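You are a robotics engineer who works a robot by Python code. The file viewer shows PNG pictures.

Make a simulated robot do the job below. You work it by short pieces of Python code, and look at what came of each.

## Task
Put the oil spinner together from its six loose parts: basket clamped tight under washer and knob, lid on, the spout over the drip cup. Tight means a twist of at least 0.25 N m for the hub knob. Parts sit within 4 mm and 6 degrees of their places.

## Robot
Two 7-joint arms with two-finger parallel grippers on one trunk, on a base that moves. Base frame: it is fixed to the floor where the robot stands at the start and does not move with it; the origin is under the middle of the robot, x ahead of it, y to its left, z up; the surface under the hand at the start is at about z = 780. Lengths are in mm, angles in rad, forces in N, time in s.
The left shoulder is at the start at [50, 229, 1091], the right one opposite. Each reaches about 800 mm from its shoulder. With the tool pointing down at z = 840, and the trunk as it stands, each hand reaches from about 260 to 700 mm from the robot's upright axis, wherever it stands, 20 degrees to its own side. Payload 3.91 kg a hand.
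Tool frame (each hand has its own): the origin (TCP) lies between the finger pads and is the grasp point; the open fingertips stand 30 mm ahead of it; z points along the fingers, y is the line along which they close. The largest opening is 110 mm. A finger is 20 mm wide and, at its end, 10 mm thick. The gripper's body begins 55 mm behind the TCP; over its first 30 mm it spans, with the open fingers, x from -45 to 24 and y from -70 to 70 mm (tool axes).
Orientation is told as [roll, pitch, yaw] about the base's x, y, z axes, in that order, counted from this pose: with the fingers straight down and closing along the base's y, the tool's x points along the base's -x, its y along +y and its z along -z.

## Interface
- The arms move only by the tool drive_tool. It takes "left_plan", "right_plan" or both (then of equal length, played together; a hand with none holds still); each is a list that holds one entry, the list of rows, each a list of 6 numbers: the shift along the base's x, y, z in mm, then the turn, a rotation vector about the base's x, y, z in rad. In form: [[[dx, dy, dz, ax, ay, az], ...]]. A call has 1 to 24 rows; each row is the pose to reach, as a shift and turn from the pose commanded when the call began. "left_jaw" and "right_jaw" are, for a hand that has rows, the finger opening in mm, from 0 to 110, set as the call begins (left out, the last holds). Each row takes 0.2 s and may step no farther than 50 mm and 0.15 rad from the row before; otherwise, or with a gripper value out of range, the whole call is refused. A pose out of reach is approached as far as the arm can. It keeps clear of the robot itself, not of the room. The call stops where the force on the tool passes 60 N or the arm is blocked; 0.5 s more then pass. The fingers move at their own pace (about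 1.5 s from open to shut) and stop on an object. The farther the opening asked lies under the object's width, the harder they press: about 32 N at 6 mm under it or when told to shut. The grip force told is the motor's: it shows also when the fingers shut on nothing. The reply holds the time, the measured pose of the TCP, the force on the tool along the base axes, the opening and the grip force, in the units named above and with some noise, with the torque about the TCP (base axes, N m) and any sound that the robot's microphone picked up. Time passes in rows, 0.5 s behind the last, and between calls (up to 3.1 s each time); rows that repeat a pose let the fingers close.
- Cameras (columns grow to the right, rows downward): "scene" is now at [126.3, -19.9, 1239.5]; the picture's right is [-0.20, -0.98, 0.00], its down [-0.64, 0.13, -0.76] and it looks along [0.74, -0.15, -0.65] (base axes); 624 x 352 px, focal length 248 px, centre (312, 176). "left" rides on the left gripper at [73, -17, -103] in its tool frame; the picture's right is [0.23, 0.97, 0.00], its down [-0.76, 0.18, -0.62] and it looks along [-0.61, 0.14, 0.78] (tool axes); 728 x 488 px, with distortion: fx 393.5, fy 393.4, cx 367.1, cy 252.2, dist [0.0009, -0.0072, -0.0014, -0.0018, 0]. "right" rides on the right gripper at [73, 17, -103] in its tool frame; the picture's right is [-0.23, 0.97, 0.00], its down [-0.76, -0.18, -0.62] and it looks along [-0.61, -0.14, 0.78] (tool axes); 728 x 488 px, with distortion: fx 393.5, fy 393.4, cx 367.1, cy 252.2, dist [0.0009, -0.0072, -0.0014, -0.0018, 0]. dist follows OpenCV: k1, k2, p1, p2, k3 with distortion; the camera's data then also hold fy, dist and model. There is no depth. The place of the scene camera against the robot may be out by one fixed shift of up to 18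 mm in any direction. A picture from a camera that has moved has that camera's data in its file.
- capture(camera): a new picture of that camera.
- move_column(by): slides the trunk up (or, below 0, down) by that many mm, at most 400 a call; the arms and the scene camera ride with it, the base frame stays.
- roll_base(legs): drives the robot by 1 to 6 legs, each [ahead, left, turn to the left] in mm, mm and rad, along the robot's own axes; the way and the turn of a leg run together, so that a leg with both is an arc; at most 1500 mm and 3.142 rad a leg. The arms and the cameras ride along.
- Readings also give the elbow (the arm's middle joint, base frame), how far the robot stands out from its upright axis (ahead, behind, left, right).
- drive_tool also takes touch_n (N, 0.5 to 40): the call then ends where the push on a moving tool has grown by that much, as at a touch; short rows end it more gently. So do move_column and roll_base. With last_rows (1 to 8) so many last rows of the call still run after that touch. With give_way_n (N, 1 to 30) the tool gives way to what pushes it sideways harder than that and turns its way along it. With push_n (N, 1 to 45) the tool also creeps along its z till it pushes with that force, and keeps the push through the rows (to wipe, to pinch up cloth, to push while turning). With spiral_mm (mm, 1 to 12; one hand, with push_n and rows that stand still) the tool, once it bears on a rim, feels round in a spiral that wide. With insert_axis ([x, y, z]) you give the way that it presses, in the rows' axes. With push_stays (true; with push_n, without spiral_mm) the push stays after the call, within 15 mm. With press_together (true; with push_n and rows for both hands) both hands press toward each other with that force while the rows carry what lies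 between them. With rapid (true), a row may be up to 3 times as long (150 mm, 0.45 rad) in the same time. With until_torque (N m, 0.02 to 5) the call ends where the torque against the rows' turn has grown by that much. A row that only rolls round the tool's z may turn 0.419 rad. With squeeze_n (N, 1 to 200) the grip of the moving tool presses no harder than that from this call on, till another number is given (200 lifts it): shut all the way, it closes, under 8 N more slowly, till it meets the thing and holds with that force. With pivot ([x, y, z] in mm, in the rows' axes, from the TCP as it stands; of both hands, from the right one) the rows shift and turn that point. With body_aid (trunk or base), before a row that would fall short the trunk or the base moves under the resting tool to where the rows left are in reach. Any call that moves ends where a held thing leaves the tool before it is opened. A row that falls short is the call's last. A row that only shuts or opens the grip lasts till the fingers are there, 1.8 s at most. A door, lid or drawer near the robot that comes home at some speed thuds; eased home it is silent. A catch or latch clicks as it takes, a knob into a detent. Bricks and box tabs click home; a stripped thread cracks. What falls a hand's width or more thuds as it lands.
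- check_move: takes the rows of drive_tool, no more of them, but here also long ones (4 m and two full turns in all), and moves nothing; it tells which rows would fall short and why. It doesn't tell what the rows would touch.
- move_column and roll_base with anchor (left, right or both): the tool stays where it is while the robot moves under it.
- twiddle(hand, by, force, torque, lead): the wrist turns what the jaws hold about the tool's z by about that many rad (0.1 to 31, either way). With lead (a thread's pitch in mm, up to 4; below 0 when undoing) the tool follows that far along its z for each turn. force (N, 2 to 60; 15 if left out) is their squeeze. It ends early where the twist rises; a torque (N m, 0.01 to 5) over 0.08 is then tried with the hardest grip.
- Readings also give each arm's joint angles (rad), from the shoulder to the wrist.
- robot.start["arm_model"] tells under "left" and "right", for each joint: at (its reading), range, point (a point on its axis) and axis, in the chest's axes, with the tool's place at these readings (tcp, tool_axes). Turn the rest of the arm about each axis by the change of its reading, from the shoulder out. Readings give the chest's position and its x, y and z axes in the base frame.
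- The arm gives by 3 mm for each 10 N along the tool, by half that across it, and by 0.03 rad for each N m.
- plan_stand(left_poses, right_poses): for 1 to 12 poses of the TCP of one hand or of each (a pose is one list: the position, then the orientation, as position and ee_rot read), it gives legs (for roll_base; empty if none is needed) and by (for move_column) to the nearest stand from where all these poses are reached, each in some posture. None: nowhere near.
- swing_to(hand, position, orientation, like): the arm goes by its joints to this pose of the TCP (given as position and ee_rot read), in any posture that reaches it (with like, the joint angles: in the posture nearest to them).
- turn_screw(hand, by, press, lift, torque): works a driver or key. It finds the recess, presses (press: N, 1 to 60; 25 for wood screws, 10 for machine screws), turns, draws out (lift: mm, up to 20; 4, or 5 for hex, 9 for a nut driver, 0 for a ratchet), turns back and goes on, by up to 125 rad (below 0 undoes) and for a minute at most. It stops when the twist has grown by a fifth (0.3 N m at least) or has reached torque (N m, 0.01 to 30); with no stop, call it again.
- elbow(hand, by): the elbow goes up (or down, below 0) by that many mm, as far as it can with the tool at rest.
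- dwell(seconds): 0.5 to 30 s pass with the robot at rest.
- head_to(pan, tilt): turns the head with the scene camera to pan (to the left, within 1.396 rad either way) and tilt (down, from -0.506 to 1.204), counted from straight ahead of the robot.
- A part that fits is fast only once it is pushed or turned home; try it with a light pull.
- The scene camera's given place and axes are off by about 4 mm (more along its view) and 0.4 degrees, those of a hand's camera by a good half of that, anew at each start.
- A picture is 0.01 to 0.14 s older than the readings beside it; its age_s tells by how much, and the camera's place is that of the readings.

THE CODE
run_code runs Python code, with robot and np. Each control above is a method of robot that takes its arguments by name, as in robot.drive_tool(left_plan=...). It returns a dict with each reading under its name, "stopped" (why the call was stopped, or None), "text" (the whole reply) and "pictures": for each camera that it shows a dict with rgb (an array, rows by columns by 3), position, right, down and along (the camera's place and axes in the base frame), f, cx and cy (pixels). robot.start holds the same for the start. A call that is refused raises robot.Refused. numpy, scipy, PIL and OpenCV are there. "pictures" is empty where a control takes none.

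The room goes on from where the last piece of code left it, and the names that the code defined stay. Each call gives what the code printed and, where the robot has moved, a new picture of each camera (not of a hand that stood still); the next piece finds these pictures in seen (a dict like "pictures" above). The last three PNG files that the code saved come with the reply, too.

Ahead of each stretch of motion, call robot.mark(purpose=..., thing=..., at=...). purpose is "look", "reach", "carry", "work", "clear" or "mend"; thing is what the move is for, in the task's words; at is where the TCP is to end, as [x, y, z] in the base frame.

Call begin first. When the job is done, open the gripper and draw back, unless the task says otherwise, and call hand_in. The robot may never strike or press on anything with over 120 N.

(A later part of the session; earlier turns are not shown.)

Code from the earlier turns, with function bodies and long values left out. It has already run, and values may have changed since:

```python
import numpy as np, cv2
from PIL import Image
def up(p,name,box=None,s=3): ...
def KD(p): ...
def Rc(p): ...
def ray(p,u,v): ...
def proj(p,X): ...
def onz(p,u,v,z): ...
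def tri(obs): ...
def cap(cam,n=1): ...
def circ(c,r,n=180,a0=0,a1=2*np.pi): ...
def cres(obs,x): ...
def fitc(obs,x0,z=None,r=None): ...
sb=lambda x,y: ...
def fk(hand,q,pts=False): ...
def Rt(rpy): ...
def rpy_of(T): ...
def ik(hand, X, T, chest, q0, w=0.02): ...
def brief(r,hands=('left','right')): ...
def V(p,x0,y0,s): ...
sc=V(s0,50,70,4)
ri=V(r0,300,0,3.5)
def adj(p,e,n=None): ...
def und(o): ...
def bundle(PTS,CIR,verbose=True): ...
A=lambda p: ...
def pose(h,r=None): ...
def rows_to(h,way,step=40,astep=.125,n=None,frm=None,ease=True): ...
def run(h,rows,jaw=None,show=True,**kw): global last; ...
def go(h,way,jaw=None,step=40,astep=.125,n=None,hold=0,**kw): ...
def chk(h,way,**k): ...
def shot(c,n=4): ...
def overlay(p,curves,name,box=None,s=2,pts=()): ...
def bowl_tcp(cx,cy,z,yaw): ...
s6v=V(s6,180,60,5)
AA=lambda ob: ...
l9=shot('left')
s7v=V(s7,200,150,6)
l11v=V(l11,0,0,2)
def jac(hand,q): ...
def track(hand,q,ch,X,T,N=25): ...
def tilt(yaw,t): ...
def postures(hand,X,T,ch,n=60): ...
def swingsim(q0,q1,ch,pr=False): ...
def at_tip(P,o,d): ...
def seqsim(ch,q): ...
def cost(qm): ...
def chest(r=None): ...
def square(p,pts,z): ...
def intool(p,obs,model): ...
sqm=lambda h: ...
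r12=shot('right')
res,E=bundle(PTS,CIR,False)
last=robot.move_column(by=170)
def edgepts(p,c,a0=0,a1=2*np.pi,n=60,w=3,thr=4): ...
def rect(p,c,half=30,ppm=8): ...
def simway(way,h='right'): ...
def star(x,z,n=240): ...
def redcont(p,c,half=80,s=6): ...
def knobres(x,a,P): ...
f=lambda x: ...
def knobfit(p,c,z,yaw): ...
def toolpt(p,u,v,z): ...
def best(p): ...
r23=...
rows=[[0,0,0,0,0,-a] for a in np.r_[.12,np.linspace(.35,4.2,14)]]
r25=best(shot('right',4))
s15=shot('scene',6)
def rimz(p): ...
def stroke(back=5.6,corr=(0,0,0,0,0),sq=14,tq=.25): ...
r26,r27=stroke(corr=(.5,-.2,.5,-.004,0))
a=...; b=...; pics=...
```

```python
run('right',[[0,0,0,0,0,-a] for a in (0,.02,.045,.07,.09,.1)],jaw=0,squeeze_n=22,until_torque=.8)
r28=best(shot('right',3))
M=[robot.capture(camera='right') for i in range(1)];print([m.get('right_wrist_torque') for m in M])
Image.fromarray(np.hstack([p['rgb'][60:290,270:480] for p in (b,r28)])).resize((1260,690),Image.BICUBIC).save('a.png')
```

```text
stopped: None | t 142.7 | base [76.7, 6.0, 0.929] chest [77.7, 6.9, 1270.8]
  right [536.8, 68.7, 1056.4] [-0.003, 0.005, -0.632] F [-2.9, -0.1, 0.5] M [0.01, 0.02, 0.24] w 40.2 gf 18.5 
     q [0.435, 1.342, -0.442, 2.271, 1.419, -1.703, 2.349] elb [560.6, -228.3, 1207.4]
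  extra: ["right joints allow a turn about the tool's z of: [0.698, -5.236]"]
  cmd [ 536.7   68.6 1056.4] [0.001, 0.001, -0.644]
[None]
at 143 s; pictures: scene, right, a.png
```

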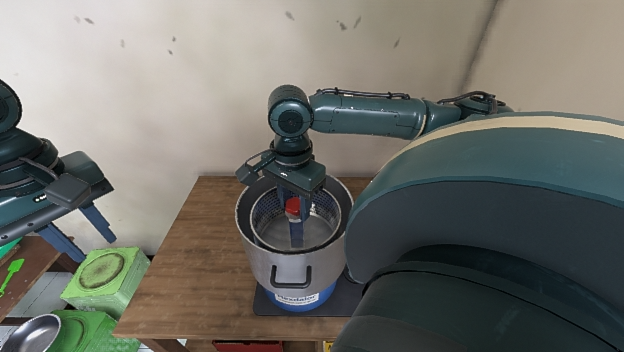

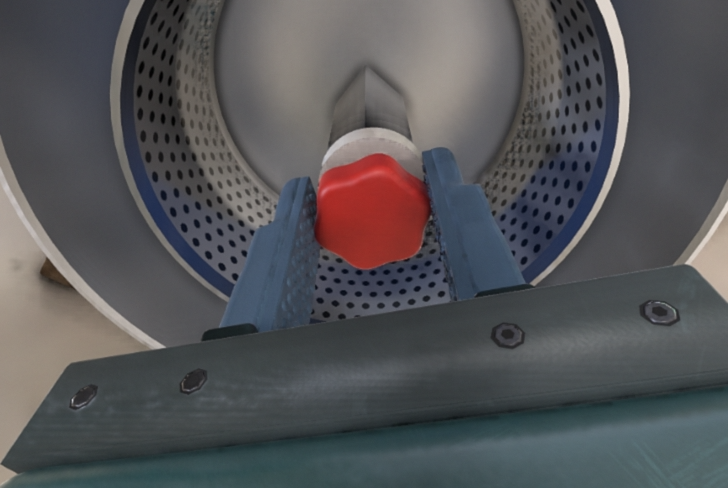

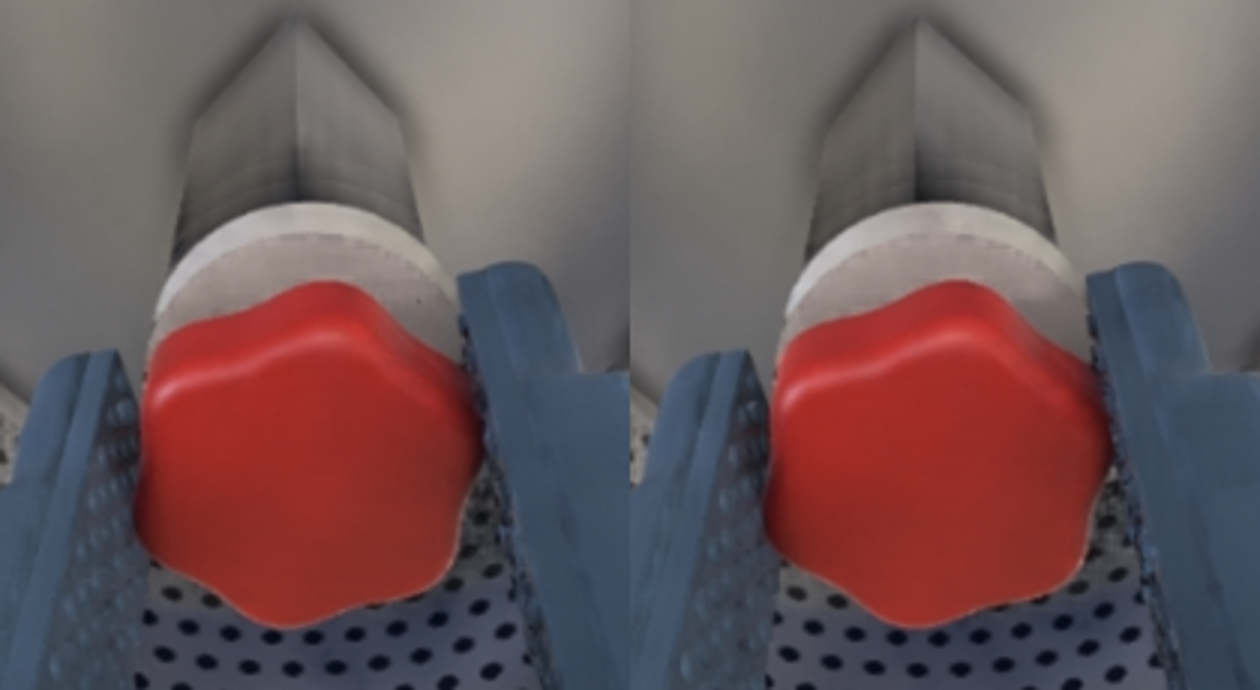

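```python
run('right',[[-.2,0,0,0,0,-a] for a in (.03,.07,.11,.14,.16)],until_torque=.5)
r29=best(shot('right',3))
Image.fromarray(np.hstack([p['rgb'][60:290,270:480] for p in (r28,r29)])).resize((1260,690),Image.BICUBIC).save('a.png')
```

```text
stopped: None | t 144.2 | base [76.7, 6.0, 0.929] chest [78.0, 6.9, 1270.8]
  right [537.0, 68.8, 1056.3] [-0.003, 0.005, -0.794] F [0.7, 0.3, -0.3] M [0.02, 0.01, 0.2] w 40.2 gf 18.3 
     q [0.429, 1.34, -0.435, 2.271, 1.417, -1.705, 2.512] elb [560.6, -228.3, 1207.4]
  extra: ["right joints allow a turn about the tool's z of: [0.524, -5.411]"]
  cmd [ 536.5   68.6 1056.4] [0.001, 0.001, -0.804]
at 144 s; pictures: scene, right, a.png
```

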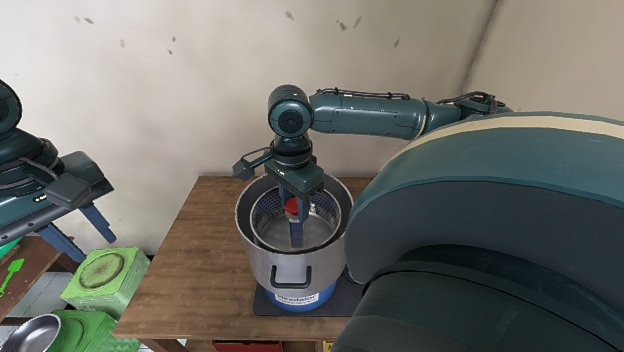

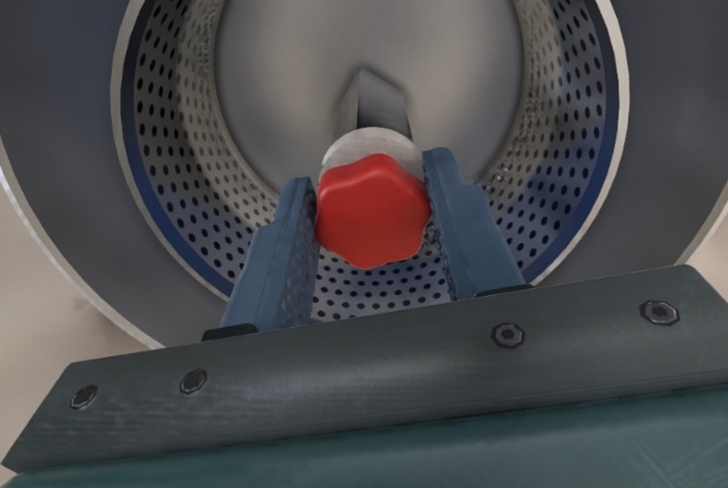

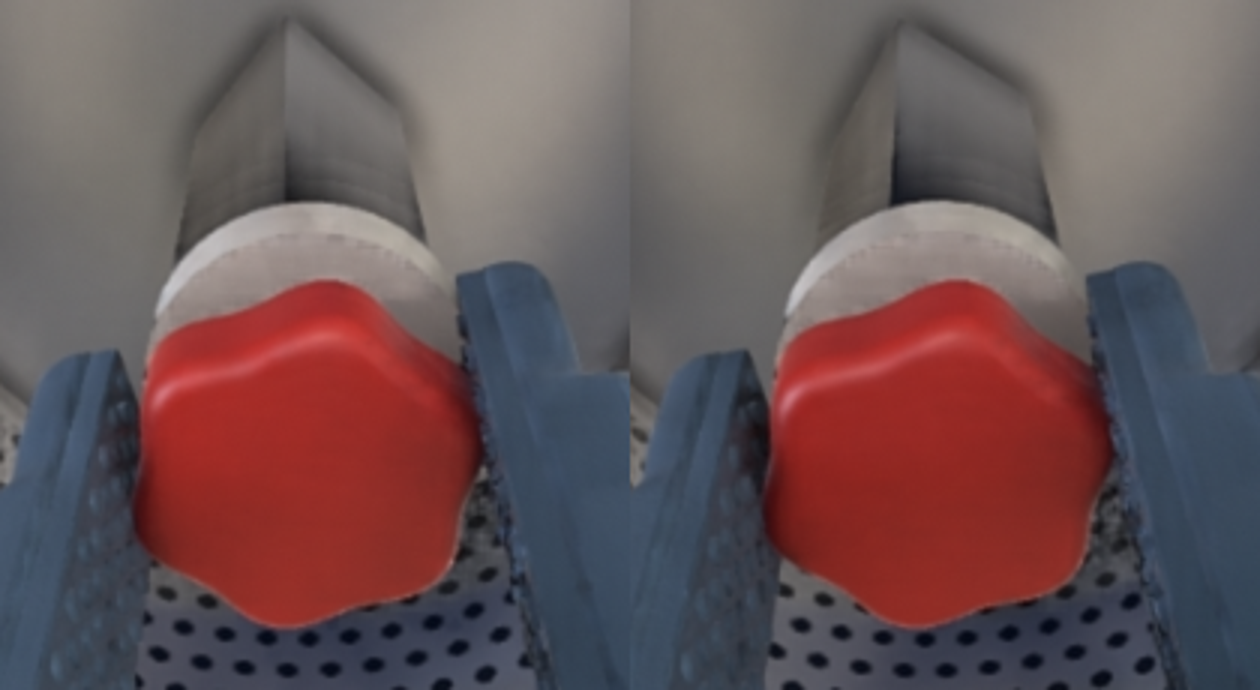

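```python
run('right',[[0,0,-.08*a/.42,0,0,-a] for a in (.04,.11,.18,.25,.32,.38,.42)],until_torque=.5)
r30=best(shot('right',3))
Image.fromarray(np.hstack([p['rgb'][60:290,270:480] for p in (r29,r30)])).resize((1260,690),Image.BICUBIC).save('a.png')
```

```text
stopped: None | t 145.9 | base [76.7, 5.9, 0.929] chest [78.1, 6.8, 1270.9]
  right [536.4, 69.5, 1056.1] [0.0, 0.004, -1.211] F [0.0, -0.3, -0.5] M [0.06, 0.02, 0.36] w 40.2 gf 19.2 
     q [0.419, 1.333, -0.421, 2.271, 1.41, -1.712, 2.927] elb [560.3, -228.6, 1205.7]
  extra: ["right joints allow a turn about the tool's z of: [0.0, -5.934]"]
  cmd [ 536.5    68.6  1056.32] [0.001, 0.001, -1.224]
at 146 s; pictures: scene, right, a.png
```

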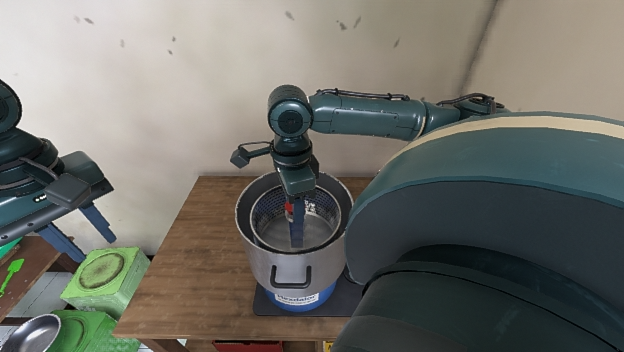

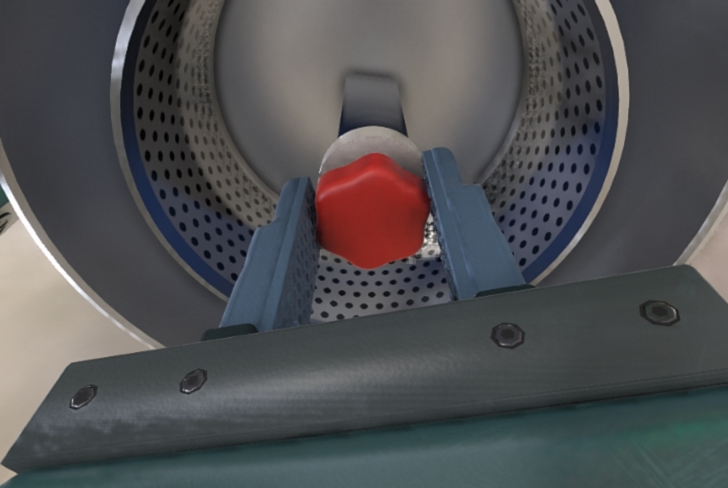

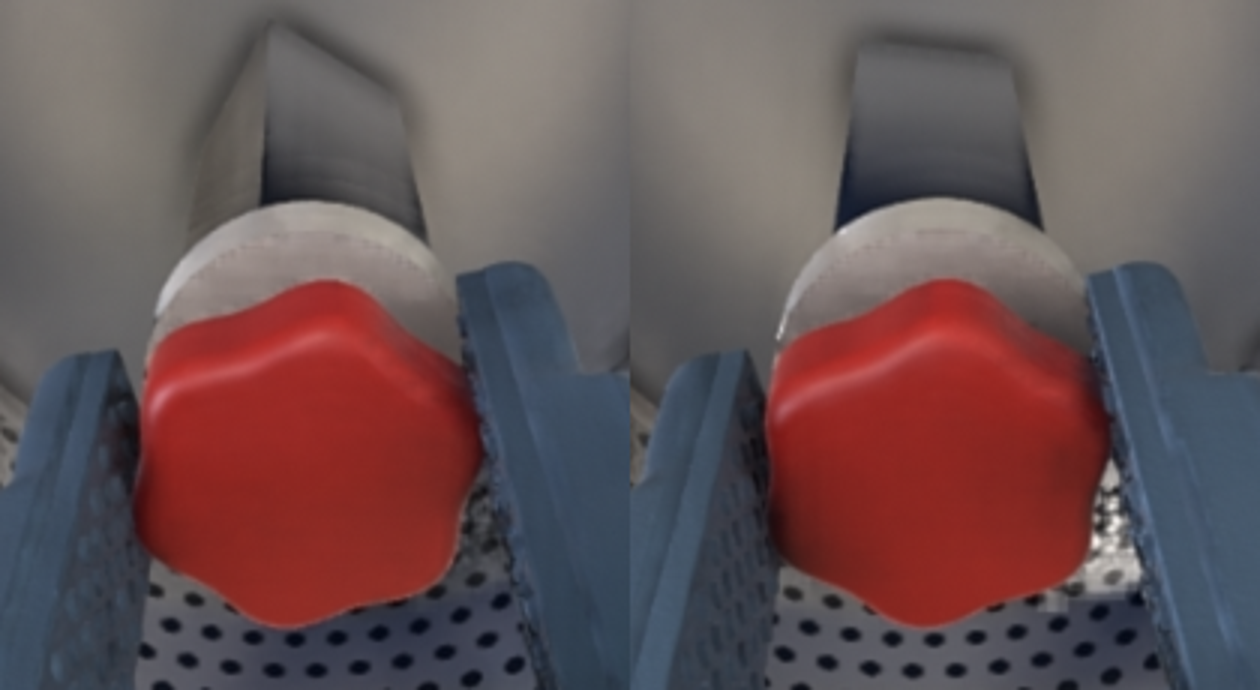

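```python
run('right',[[0]*6]+[[.3,0,2,0,0,a] for a in (.12,.45,.8,1.1,1.2)],jaw=50)
r31=best(shot('right',3))
run('right',np.zeros((1,6)),jaw=0,squeeze_n=200)
r32=best(shot('right',3))
run('right',[[0,0,0,0,0,-a] for a in np.linspace(.025,.25,10)],until_torque=.6)
r33=best(shot('right',3))
Image.fromarray(np.hstack([p['rgb'][60:290,270:480] for p in (r31,r32,r33)])).resize((1575,575),Image.BICUBIC).save('a.png')
```

```text
stopped: None | t 147.7 | base [76.7, 6.0, 0.929] chest [78.0, 6.9, 1270.8]
  right [537.1, 68.3, 1057.6] [-0.001, 0.004, -0.021] F [0.3, -0.2, 0.2] M [0.0, 0.0, 0.0] w 50.4 gf 0.1 
     q [0.452, 1.351, -0.456, 2.271, 1.426, -1.702, 1.742] elb [560.6, -232.4, 1210.9]
  extra: ["right joints allow a turn about the tool's z of: [1.222, -4.712]"]
  cmd [ 536.8    68.6  1058.32] [0.001, 0.001, -0.024]
stopped: None | t 148.7 | base [76.7, 6.0, 0.929] chest [78.0, 6.9, 1270.8]
  right [536.9, 68.1, 1057.6] [0.0, 0.005, -0.021] F [0.4, 2.4, -0.5] M [-0.72, 0.0, 0.05] w 40.3 gf 31.6 
     q [0.45, 1.351, -0.456, 2.272, 1.426, -1.702, 1.74] elb [561.6, -228.7, 1211.6]
  extra: ['left_mean force: [-0.1, -0.15, 0.18]', 'right_mean force: [0.06, 0.06, 0.13]', "right joints allow a turn about the tool's z of: [1.222, -4.712]"]
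  cmd [ 536.8    68.6  1058.32] [0.001, 0.001, -0.024]
stopped: stopped in row 3 (right hand): the torque grew by the amount asked; the commanded pose is now the measured one | t 149.7 | base [76.7, 6.0, 0.929] chest [78.0, 6.9, 1270.8]
  right [536.7, 68.2, 1057.5] [-0.001, 0.003, -0.033] F [-1.3, -2.0, -0.2] M [0.75, -0.02, -0.15] w 40.3 gf 31.6 
     q [0.452, 1.349, -0.456, 2.272, 1.426, -1.703, 1.754] elb [563.1, -228.6, 1213.0]
  extra: ["right joints allow a turn about the tool's z of: [1.222, -4.712]", 'stopped in row 3 (right hand): the torque grew by the amount asked; the commanded pose is now the measured one']
  cmd [ 536.7   68.2 1057.5] [-0.001, 0.003, -0.033]
at 150 s; pictures: scene, right, a.png
```

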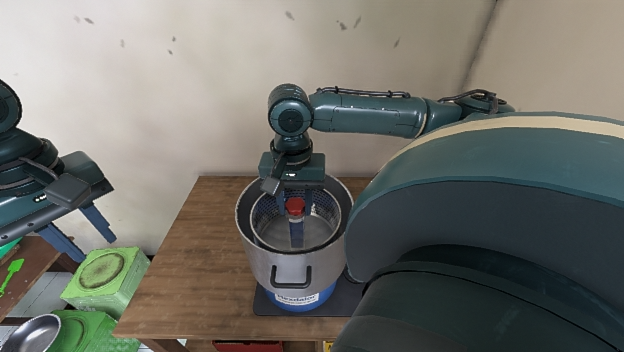

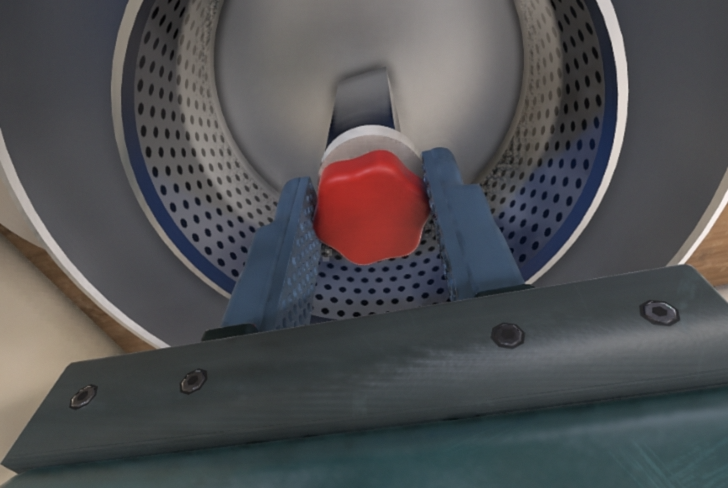

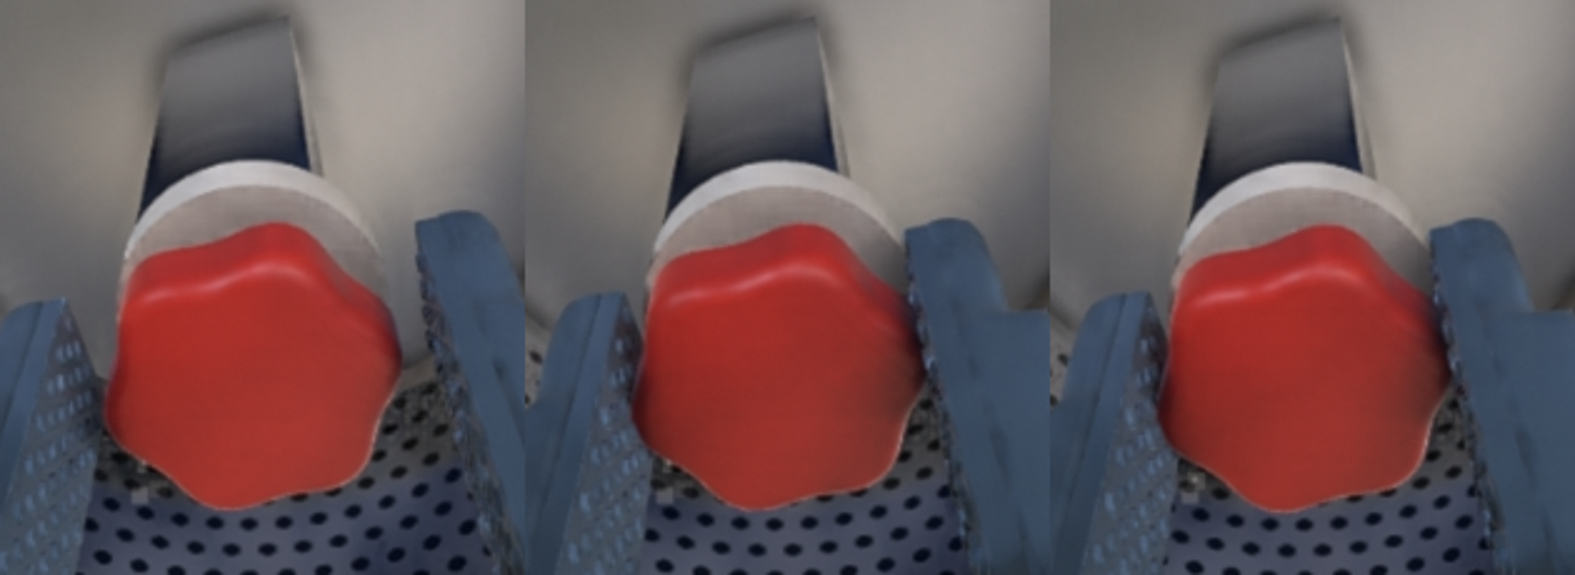

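```python
robot.mark(purpose='clear',thing='hub knob',at=[537,68,1112])
run('right',[[0,0,z,0,0,0] for z in (0,0,12,38,55)],jaw=62)
r34=best(shot('right',3))
ol=[0,0,0]
def cupw(P,psi,t=.87): o=tilt(psi,t);return at_tip(P,o,10),o
for ch in [np.array([77,90,1271,.93]),np.array([77,110,1271,.7]),np.array([77,140,1271,.5])]:
  for psi in (.9,):
    print('---',ch,psi)
    SEQ=[('v',[585,-190,1090],ol),('lid hi',[575,-267,900],ol),('lid',[575,-267,835],ol),('lid up',[580,-230,1110],ol),('sp',[539,68,1130],ol),('sp',[539,68,1090],ol),('up',[539,68,1150],ol),('v',[690,-150,1100],tilt(-.1,.4)),('cup pre',*cupw([765,-200,865],-.25)),('cup',*cupw([815,-213,825],-.25)),('v',*cupw([700,-210,860],.2)),('pre',*cupw([545,-160,845],psi)),('ring',*cupw([539,-81,835],psi)),('back',*cupw([490,-150,880],psi))]
    seqsim(ch,np.array(last['right_joint angles']))
up(r34,'a.png',(200,0,540,300),3)
```

```text
stopped: None | t 151.6 | base [76.7, 6.0, 0.929] chest [77.1, 6.9, 1274.0]
  right [537.8, 69.3, 1112.2] [0.0, 0.003, -0.024] F [0.2, 0.5, 0.3] M [-0.03, -0.01, 0.01] w 62.2 gf 0.0 
     q [0.614, 1.326, -0.414, 2.267, 1.555, -1.861, 1.772] elb [567.3, -214.4, 1218.9]
  extra: ["right joints allow a turn about the tool's z of: [1.222, -4.712]"]
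  cmd [ 536.7   68.2 1112.5] [-0.001, 0.003, -0.033]
--- [  77.     90.   1271.      0.93] 0.9
  lid hi   err 0.0 elb [ 402. -290. 1335.] miny -290 marg 0.06 [ 1.13  2.21 -2.17  1.73  1.8  -0.6   0.24]
  lid      err 0.0 elb [ 437. -280. 1292.] miny -289 marg 0.11 [ 1.3   2.05 -2.45  1.58  1.83 -0.46  0.23]
  lid up   err 27.6 elb [ 328. -281. 1413.] miny -288 marg 0.03 [ 0.95  2.53 -1.52  1.93  1.9  -1.1   0.3 ]
  sp       err 0.0 elb [ 479. -214. 1405.] miny -278 marg 0.03 [ 0.5   2.08 -0.55  2.38  1.9  -1.26  1.43]
  sp       err 0.0 elb [ 494. -207. 1393.] miny -214 marg 0.12 [ 0.43  2.03 -0.63  2.4   1.76 -1.17  1.48]
  cup pre  err 0.0 elb [ 512. -224. 1269.] miny -276 marg 0.10 [ 1.25  1.74 -2.42  1.59 -0.16 -0.7   2.62]
  cup      err 3.7 elb [ 557. -162. 1237.] miny -220 marg 0.00 [ 1.16  1.46 -2.56  1.26 -0.21 -0.57  3.  ]
  pre      err 29.2 elb [ 535. -197. 1251.] miny -270 marg 0.00 [ 0.6   1.56 -2.57  1.71 -1.5  -1.28  3.  ]
  ring     err 0.0 elb [ 537. -194. 1250.] miny -198 marg 0.01 [ 0.69  1.56 -2.47  1.87 -1.38 -1.11  2.81]
  back     err 0.0 elb [ 527. -208. 1272.] miny -208 marg 0.00 [ 0.53  1.64 -2.57  1.91 -1.53 -1.34  2.85]
--- [  77.   110.  1271.     0.7] 0.9
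  lid hi   err 0.0 elb [ 407. -300. 1337.] miny -303 marg 0.33 [ 0.72  1.93 -1.74  1.71  1.84 -0.59  0.31]
  lid      err 0.0 elb [ 441. -286. 1294.] miny -299 marg 0.65 [ 0.7   1.74 -1.86  1.56  1.9  -0.44  0.28]
  lid up   err 0.0 elb [ 313. -301. 1420.] miny -306 marg 0.23 [ 0.77  2.33 -1.23  1.95  1.99 -1.13  0.33]
  sp       err 0.0 elb [ 485. -222. 1378.] miny -298 marg 0.23 [-0.26  1.94  0.28  2.25  1.85 -1.36  1.45]
  sp       err 0.0 elb [ 494. -215. 1371.] miny -222 marg 0.24 [-0.37  1.93  0.25  2.27  1.75 -1.25  1.48]
  cup pre  err 0.0 elb [ 476. -257. 1243.] miny -290 marg 0.49 [ 0.6   1.52 -1.57  1.53 -0.01 -0.68  2.32]
  cup      err 0.0 elb [ 494. -226. 1195.] miny -255 marg 0.68 [ 0.6   1.33 -1.57  1.15 -0.   -0.49  2.31]
  pre      err 102.2 elb [ 464. -269. 1274.] miny -316 marg 0.00 [-0.14  1.64 -1.49  1.74 -1.68 -0.92  3.  ]
  ring     err 0.0 elb [ 464. -269. 1256.] miny -269 marg 0.02 [-0.07  1.59 -1.41  1.87 -1.49 -0.76  2.76]
  back     err 0.0 elb [ 466. -266. 1301.] miny -269 marg 0.14 [-0.2   1.73 -1.57  1.94 -1.63 -1.04  2.86]
--- [  77.   140.  1271.     0.5] 0.9
  lid hi   err 0.0 elb [ 371. -312. 1306.] miny -314 marg 0.58 [ 0.43  1.75 -1.26  1.61  1.76 -0.76  0.31]
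  lid      err 0.0 elb [ 389. -304. 1258.] miny -312 marg 0.83 [ 0.39  1.58 -1.3   1.46  1.73 -0.67  0.3 ]
  lid up   err 0.0 elb [ 306. -312. 1393.] miny -315 marg 0.48 [ 0.58  2.08 -0.9   1.85  1.93 -1.23  0.36]
  sp       err 6.7 elb [ 444. -194. 1433.] miny -311 marg 0.34 [-0.51  2.23  0.45  2.14  1.99 -1.16  1.29]
  sp       err 0.0 elb [ 458. -184. 1424.] miny -193 marg 0.32 [-0.61  2.24  0.42  2.15  1.9  -1.05  1.33]
  cup pre  err 0.0 elb [ 394. -277. 1160.] miny -303 marg 0.67 [ 0.11  1.24 -0.67  1.4   0.15 -0.65  1.63]
  cup      err 0.0 elb [ 418. -229. 1114.] miny -274 marg 0.95 [ 0.35  1.02 -0.74  0.98  0.21 -0.46  1.39]
  pre      err 0.0 elb [ 219. -327. 1160.] miny -329 marg 0.12 [-1.03  0.9   0.41  1.66 -0.8   0.49  1.5 ]
  ring     err 0.0 elb [ 255. -327. 1161.] miny -327 marg 0.12 [-0.94  1.02  0.16  1.81 -0.85  0.19  1.62]
  back     err 0.0 elb [ 134. -308. 1154.] miny -333 marg 0.01 [-1.14  0.63  0.63  1.9  -1.18  0.62  1.75]
at 152 s; pictures: scene, right, a.png
```

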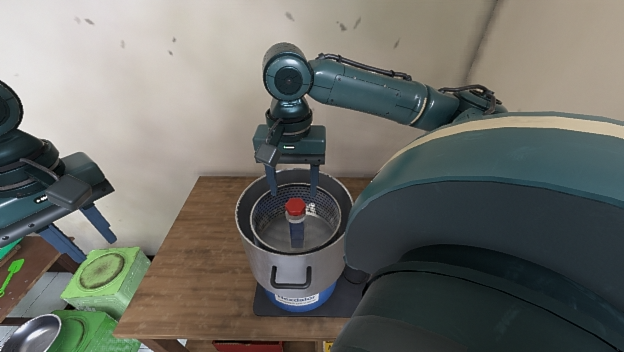

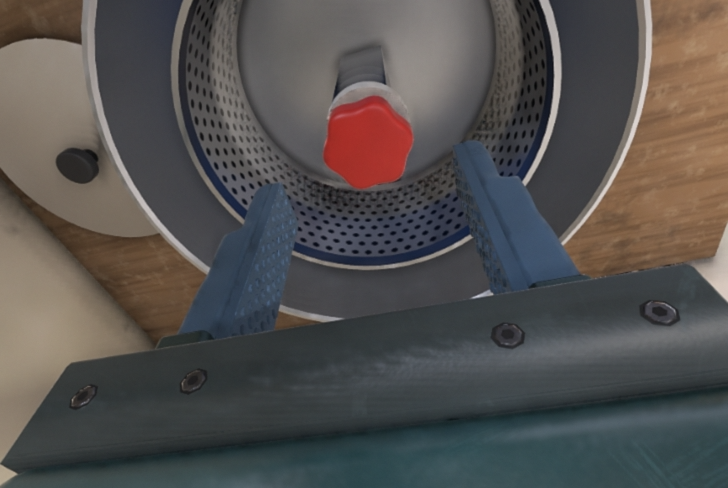

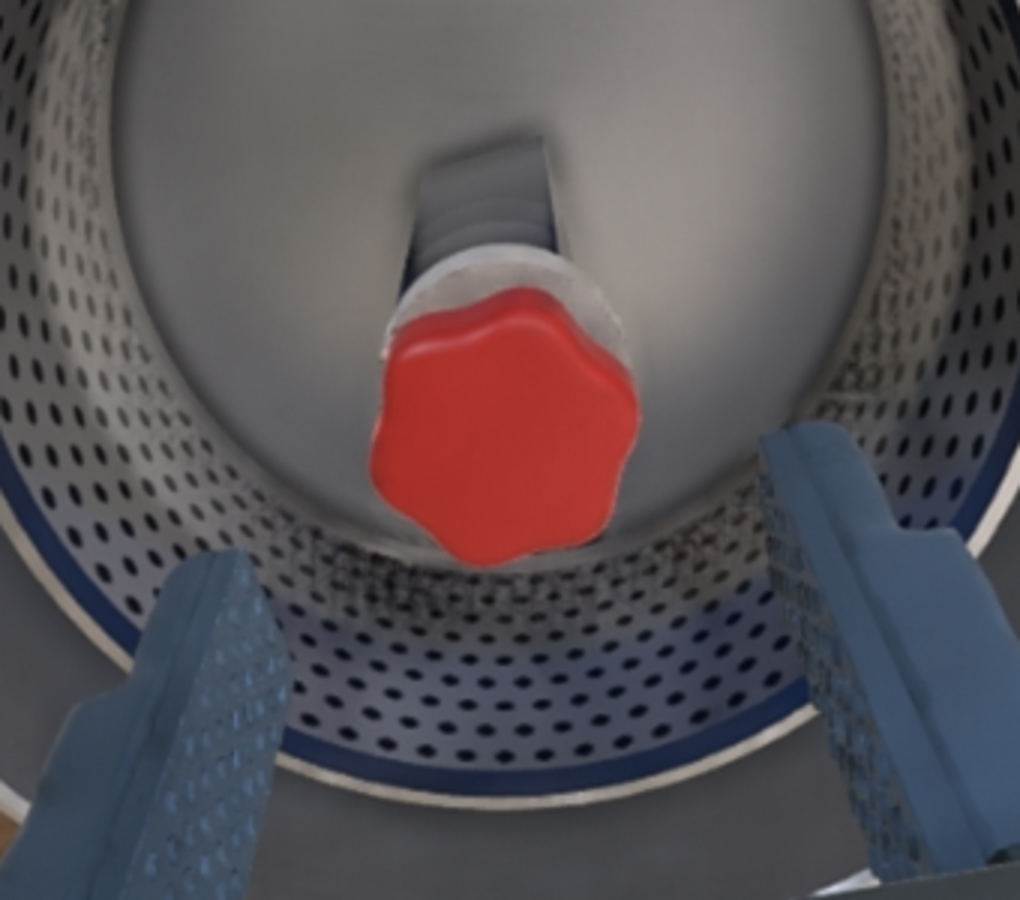

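```python
def onx(p,u,v,x):
    o,d=ray(A(p),u,v);return o+d*(x-o[0])/d[0]
for nm,q in [('arm',(860,680)),('tip',(905,732))]: print(nm,onx(*s6v(*q),539)-[0,0,1198.7-1019.5])
for nm,q in [('arm',(860,596)),('tip',(903,640))]: print(nm,onx(*s7v(*q),538))
print('stool',onz(A(seen['left']|{'cam':'left'}) if 'left' in seen else A(shot('left',1)),470,60,0))
for ch in [np.array([77,140,1274,.55]),np.array([77,170,1274,.4])]:
  for psi,tz in ((.9,1090),(1.2,1090)):
    print('---',ch,psi,tz)
    SEQ=[('v',[585,-190,1090],ol),('v',[575,-267,900],ol),('lid',[575,-267,835],ol),('lid up',[580,-230,1110],ol),('v',[539,68,1130],ol),('sp',[539,68,1090],ol),('up',[539,68,1150],ol),('v',[650,-120,1140],tilt(-.1,.4)),('cup pre',*cupw([765,-200,875+1274-tz],-.2)),('trunk',tz,0),('cup',*cupw([815,-213,830],-.2)),('v',*cupw([700,-210,860],.2)),('pre',*cupw([545,-160,845],psi)),('ring',*cupw([539,-81,835],psi)),('back',*cupw([500,-140,870],psi))]
    seqsim(ch,np.array(last['right_joint angles']))
```

```text
arm [539.   -61.73 903.97]
tip [539.   -82.33 875.33]
arm [538.   -59.88 905.38]
tip [538.   -79.8  874.18]
stool [199.3  649.23   0.  ]
--- [  77.    140.   1274.      0.55] 0.9 1090
  lid      err 0.0 elb [ 405. -292. 1272.] miny -301 marg 0.79 [ 0.47  1.62 -1.47  1.46  1.82 -0.59  0.26]
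  lid up   err 0.0 elb [ 308. -302. 1405.] miny -305 marg 0.41 [ 0.64  2.15 -1.02  1.86  1.95 -1.19  0.32]
  sp       err 0.0 elb [ 467. -198. 1401.] miny -206 marg 0.32 [-0.59  2.1   0.42  2.19  1.82 -1.14  1.38]
  cup pre  err 0.0 elb [ 344. -256. 1090.] miny -271 marg 0.15 [-0.24  0.89  0.6   1.8   0.5  -1.2   0.57]
  cup      err 0.0 elb [ 375. -241.  908.] miny -255 marg 0.73 [-0.08  0.92  0.41  1.51  0.48 -1.01  0.53]
  pre      err 0.0 elb [ 154. -274.  919.] miny -285 marg 0.26 [-0.89  0.5   1.15  2.06  1.69 -1.22 -0.91]
  ring     err 0.0 elb [ 156. -267.  908.] miny -273 marg 0.25 [-0.86  0.49  0.96  2.26  1.48 -1.09 -0.69]
  back     err 0.0 elb [ 113. -262.  928.] miny -267 marg 0.17 [-0.98  0.38  1.24  2.25  1.73 -1.24 -0.85]
--- [  77.    140.   1274.      0.55] 1.2 1090
  lid      err 0.0 elb [ 405. -292. 1272.] miny -301 marg 0.79 [ 0.47  1.62 -1.47  1.46  1.82 -0.59  0.26]
  lid up   err 0.0 elb [ 308. -302. 1405.] miny -305 marg 0.41 [ 0.64  2.15 -1.02  1.86  1.95 -1.19  0.32]
  sp       err 0.0 elb [ 467. -198. 1401.] miny -206 marg 0.32 [-0.59  2.1   0.42  2.19  1.82 -1.14  1.38]
  cup pre  err 0.0 elb [ 344. -256. 1090.] miny -271 marg 0.15 [-0.24  0.89  0.6   1.8   0.5  -1.2   0.57]
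  cup      err 0.0 elb [ 375. -241.  908.] miny -255 marg 0.73 [-0.08  0.92  0.41  1.51  0.48 -1.01  0.53]
  pre      err 0.0 elb [ 193. -288.  925.] miny -288 marg 0.30 [-0.85  0.63  1.13  1.9   1.84 -1.42 -1.17]
  ring     err 0.0 elb [ 193. -281.  915.] miny -288 marg 0.30 [-0.82  0.61  0.96  2.11  1.71 -1.26 -0.99]
  back     err 0.0 elb [ 152. -280.  929.] miny -281 marg 0.22 [-0.93  0.51  1.22  2.1   1.87 -1.44 -1.09]
--- [  77.   170.  1274.     0.4] 0.9 1090
  lid      err 0.0 elb [ 354. -294. 1227.] miny -303 marg 0.95 [ 0.29  1.46 -1.03  1.33  1.64 -0.83  0.21]
  lid up   err 0.0 elb [ 297. -305. 1370.] miny -307 marg 0.63 [ 0.47  1.94 -0.71  1.74  1.87 -1.32  0.32]
  sp       err 0.0 elb [ 449. -204. 1188.] miny -204 marg 0.02 [ 0.96  1.04 -0.82  2.1   1.41 -1.89  1.32]
  cup pre  err 0.0 elb [ 354. -298. 1265.] miny -304 marg 0.58 [ 0.75  1.55 -1.01  1.68  0.72 -0.77  1.17]
  cup      err 0.0 elb [ 389. -272. 1038.] miny -296 marg 0.86 [ 0.77  1.35 -1.02  1.37  0.72 -0.67  1.02]
  pre      err 0.0 elb [ 302. -281. 1236.] miny -310 marg 0.44 [ 0.17  2.12 -1.25  1.97  0.74  0.6   0.61]
  ring     err 0.0 elb [ 295. -297. 1207.] miny -297 marg 0.34 [ 0.31  2.03 -1.21  2.18  0.87  0.28  0.47]
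  back     err 0.0 elb [ 270. -270. 1267.] miny -295 marg 0.30 [ 0.26  2.26 -1.36  2.17  0.79  0.58  0.52]
--- [  77.   170.  1274.     0.4] 1.2 1090
  lid      err 0.0 elb [ 354. -294. 1227.] miny -303 marg 0.95 [ 0.29  1.46 -1.03  1.33  1.64 -0.83  0.21]
  lid up   err 0.0 elb [ 297. -305. 1370.] miny -307 marg 0.63 [ 0.47  1.94 -0.71  1.74  1.87 -1.32  0.32]
  sp       err 0.0 elb [ 449. -204. 1188.] miny -204 marg 0.02 [ 0.96  1.04 -0.82  2.1   1.41 -1.89  1.32]
  cup pre  err 0.0 elb [ 354. -298. 1265.] miny -304 marg 0.58 [ 0.75  1.55 -1.01  1.68  0.72 -0.77  1.17]
  cup      err 0.0 elb [ 389. -272. 1038.] miny -296 marg 0.86 [ 0.77  1.35 -1.02  1.37  0.72 -0.67  1.02]
  pre      err 0.0 elb [ 349. -259. 1236.] miny -307 marg 0.44 [-0.16  2.13 -1.03  1.8   0.61  0.89  0.6 ]
  ring     err 0.0 elb [ 350. -262. 1231.] miny -262 marg 0.44 [-0.15  2.1  -0.89  2.01  0.67  0.61  0.57]
  back     err 0.0 elb [ 324. -247. 1272.] miny -261 marg 0.31 [-0.04  2.26 -1.17  2.01  0.66  0.86  0.5 ]
at 152 s; pictures: none, as the robot has not moved
```

```python
robot.mark(purpose='reach',thing='lid',at=[575,-267,835])
last=robot.roll_base(legs=[[100,118.5,-.429]]); brief(last)
last=robot.head_to(pan=-.85,tilt=0.71)
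CMD={h:pose(h) for h in ('left','right')}
r35=best(shot('right',3))
way=[([570,-170,1095],ol),([575,-255,1000],ol),([574.5,-266,895],ol)]
L=simway(way);chk('right',way)
if L[:,2].min()>-330:
    go('right',way)
    r36=best(shot('right',4)); s16=shot('scene',4); up(r36,'a.png',None,2.1)
```

```text
stopped: None | t 153.6 | base [73.5, 160.3, 0.5] chest [74.8, 159.7, 1273.3]
  left [511.7, 331.0, 1127.9] [0.005, 0.0, 0.507] F [0.1, 0.1, 0.0] M [0.01, 0.0, 0.0] w 27.8 gf 0.0 
     q [1.738, 0.037, -1.653, 1.318, 1.751, -1.545, 1.278] elb [282.9, 524.0, 1324.4]
  right [518.9, 26.0, 1112.1] [-0.002, 0.004, -0.452] F [-0.1, -0.8, -0.1] M [-0.02, -0.02, -0.01] w 62.2 gf 0.1 
     q [0.613, 1.328, -0.414, 2.267, 1.555, -1.861, 1.772] elb [430.1, -248.4, 1218.4]
rows 13 err 0.0 elbow min y -299 min z 1222 margin 0.16 end [ 367.33 -293.66 1301.15] [ 0.51  1.73 -1.36  1.54  1.81 -0.75  0.23]
13 every row is in reach
stopped: None | t 157.6 | base [73.5, 160.6, 0.5] chest [74.9, 159.8, 1273.4]
  right [573.9, -265.9, 892.7] [-0.002, 0.001, -0.001] F [0.9, 0.8, 0.0] M [0.0, 0.0, -0.05] w 62.2 gf 0.1 
     q [0.503, 1.731, -1.358, 1.536, 1.819, -0.742, 0.218] elb [367.5, -295.2, 1302.0]
  extra: ["right joints allow a turn about the tool's z of: [2.793, -3.142]"]
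  cmd [ 574.5 -266.   895. ] [0.0, 0.0, -0.0]
at 158 s; pictures: scene, right, left, a.png
```

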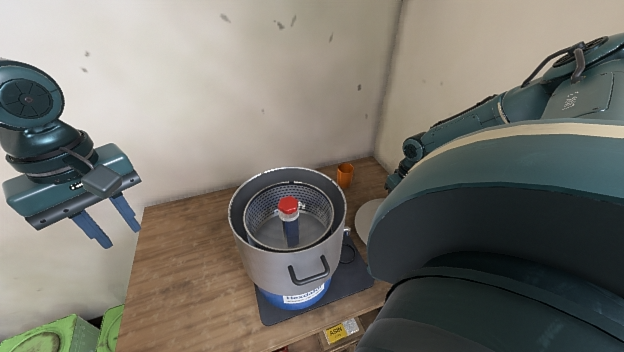

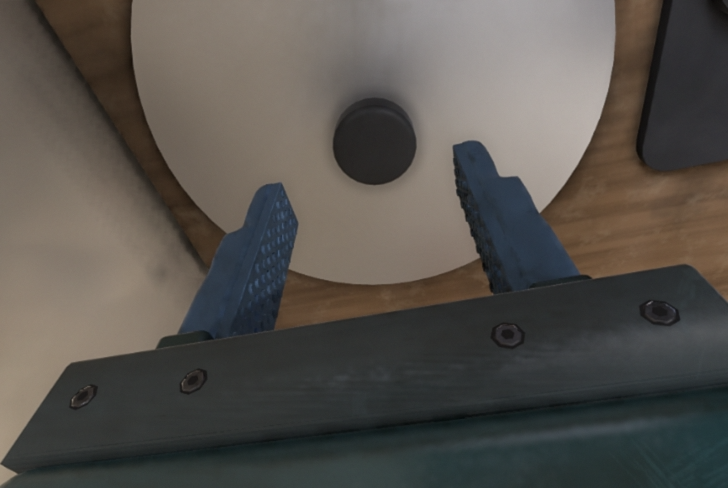

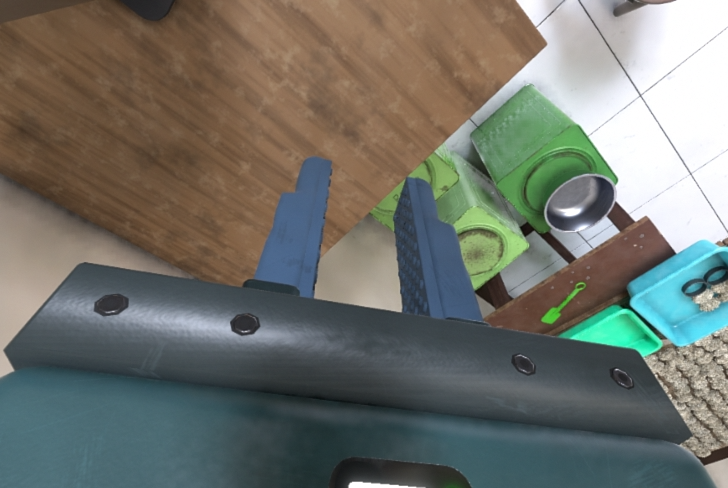

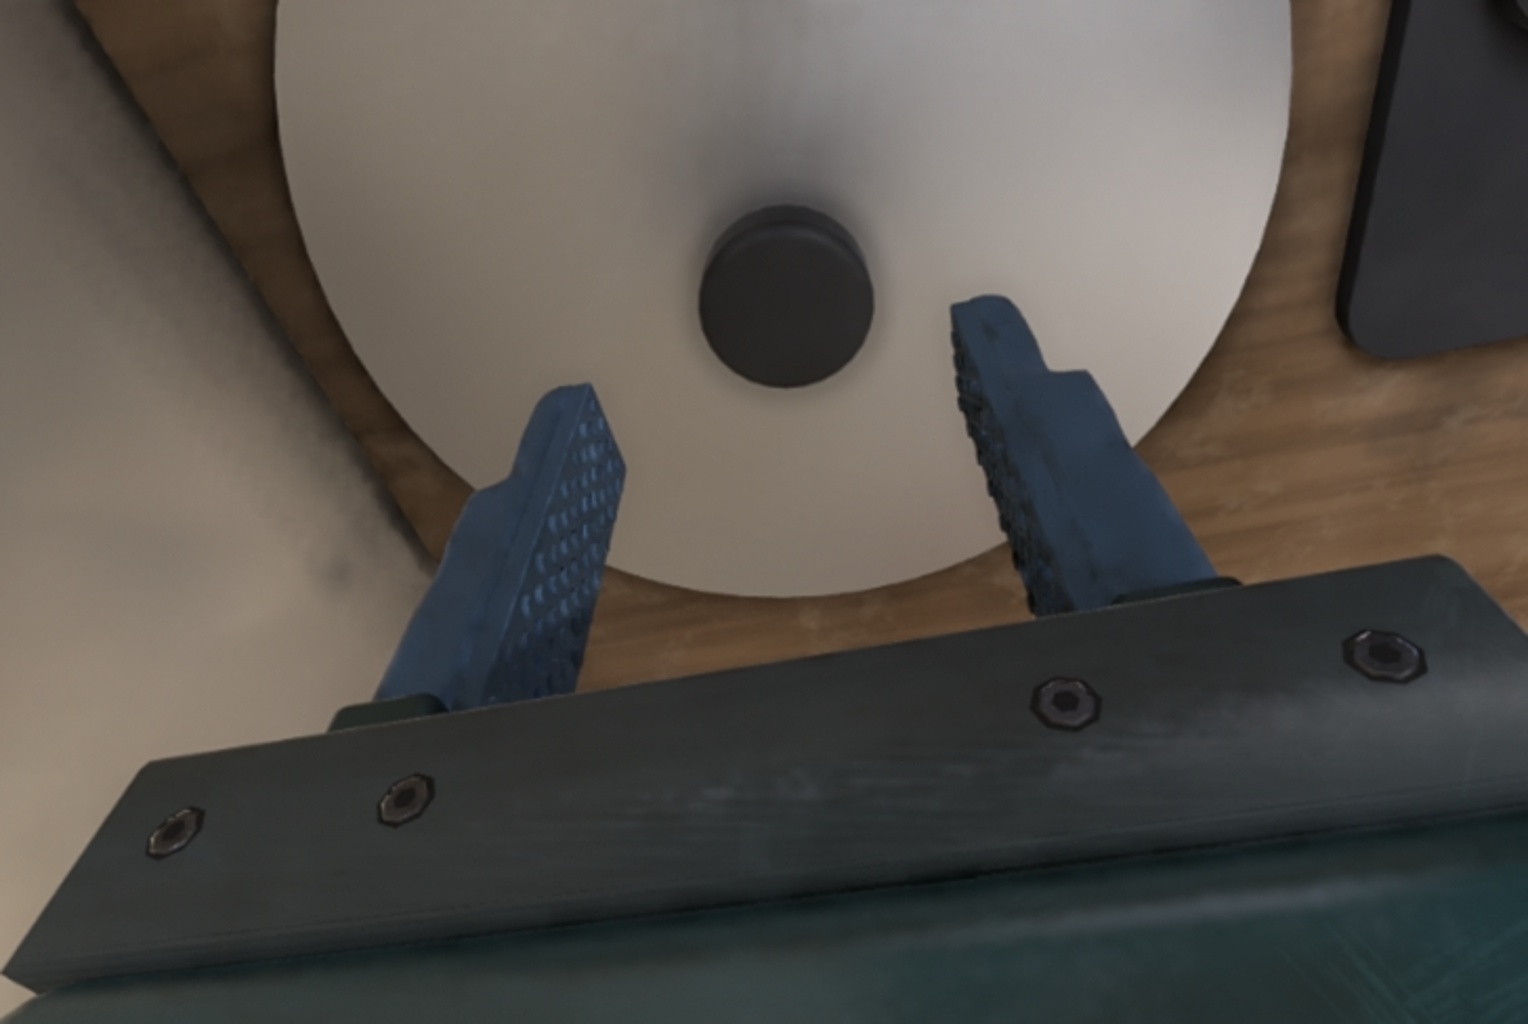

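```python
r36v=V(r36,0,0,2.1)
e=edgepts(r36,res['lid'],n=120,w=8,thr=6);lc,rm=fitc(AA(e),res['lid'],z=res['lid'][2]);print(res['lid'],lc,rm)
ko=[r36v(*q) for q in [(699,305),(722,362),(786,388),(850,362),(874,303),(845,243),(786,222),(725,245)]]+[ri(*q) for q in [(384,343),(439,399),(494,343),(400,382),(478,382)]]+[l11v(*q) for q in [(194,38),(215,82),(250,97),(205,10)]]
print(fitc(AA(ko),[574,-265,827,18]),res['lidknob'])
up(l9,'a.png',(0,0,120,110),8)
print('stem foot',onx(*sc(1280,444),lc[0]))
```

```text
[ 574.32 -265.18  791.95  118.49] [ 574.67 -265.69  791.95  117.8 ] 1.0971173461726615
(array([ 576.87, -265.83,  821.8 ,   19.31]), 0.9289733049802579) [ 574.31 -265.18  827.26]
stem foot [ 574.67 -266.25  797.21]
at 158 s; pictures: a.png
```

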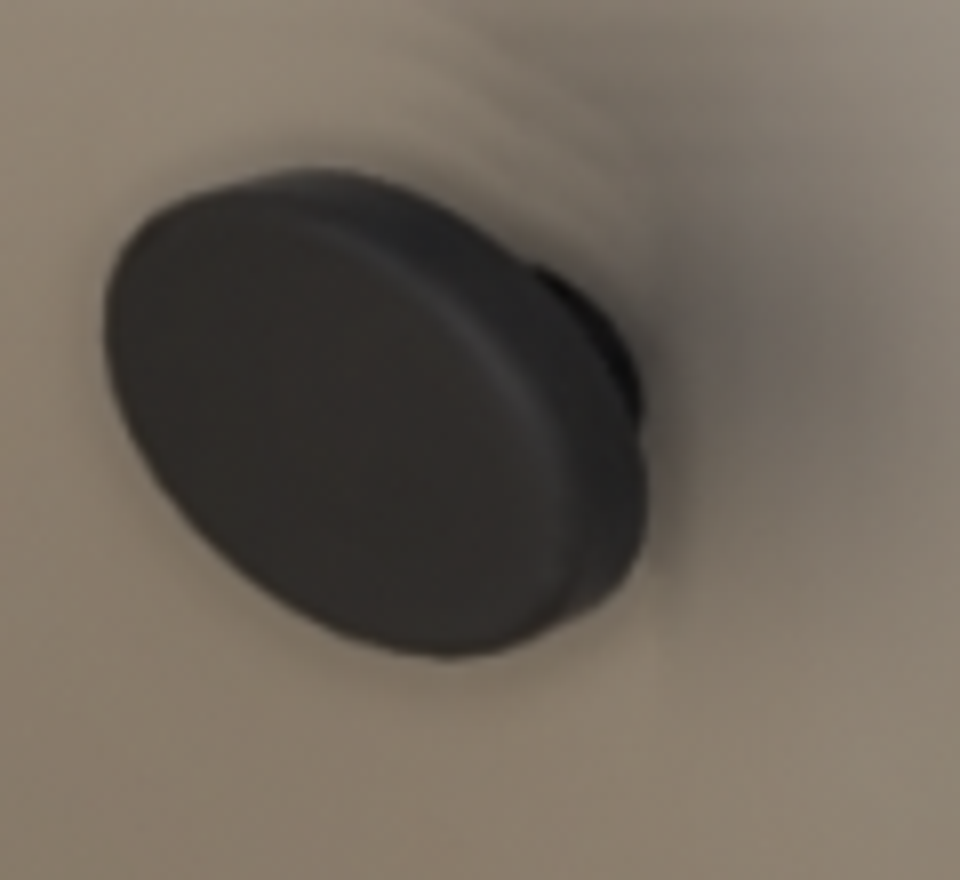

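```python
go('right',[([574.9,-265.6,839],ol)],step=20)
run('right',np.zeros((1,6)),jaw=0)
r37=best(shot('right',4))
e=edgepts(r37,lc,n=200,w=6,thr=6);l2c,rm=fitc(AA(e),lc,z=791.5);print(l2c,rm,len(e),r37['reading']['right_position'])
ee=[]
for p in (best(r12),r23,r34,r35):
    e=edgepts(p,[538.8,68.2,1048.5,115.8],n=150,w=2.5,thr=8);ee+=e
print('rim',fitc(AA(ee),[539,68,1048,115.5]))
up(r37,'a.png',None,1.6)
```

```text
stopped: None | t 159.1 | base [73.5, 160.6, 0.5] chest [74.8, 159.8, 1273.4]
  right [574.8, -265.0, 837.1] [-0.002, 0.003, -0.003] F [-0.4, 0.1, -0.4] M [-0.02, -0.02, -0.02] w 62.2 gf 0.1 
     q [0.461, 1.585, -1.395, 1.4, 1.817, -0.665, 0.197] elb [390.6, -285.1, 1261.3]
  extra: ["right joints allow a turn about the tool's z of: [2.793, -3.142]"]
  cmd [ 574.9 -265.6  839. ] [0.0, 0.0, -0.0]
stopped: None | t 160.2 | base [73.5, 160.6, 0.5] chest [74.8, 159.8, 1273.3]
  right [574.8, -266.2, 837.5] [-0.002, 0.003, -0.001] F [0.0, 1.0, 0.7] M [-0.24, 0.01, 0.04] w 37.0 gf 32.1 
     q [0.461, 1.587, -1.395, 1.4, 1.82, -0.661, 0.195] elb [390.6, -283.5, 1261.8]
  extra: ['left_mean force: [0.01, -0.16, -0.1]', 'right_mean force: [0.16, 0.46, 0.3]', "right joints allow a turn about the tool's z of: [2.793, -3.142]"]
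  cmd [ 574.9 -265.6  839. ] [0.0, 0.0, -0.0]
[ 574.18 -266.79  791.5   117.89] 1.2324404129364326 88 [574.7004075654243, -266.51340157391337, 837.6800060596239]
rim (array([ 539.05,   68.26, 1047.85,  116.41]), 1.0048842540745935)
at 160 s; pictures: scene, right, a.png
```

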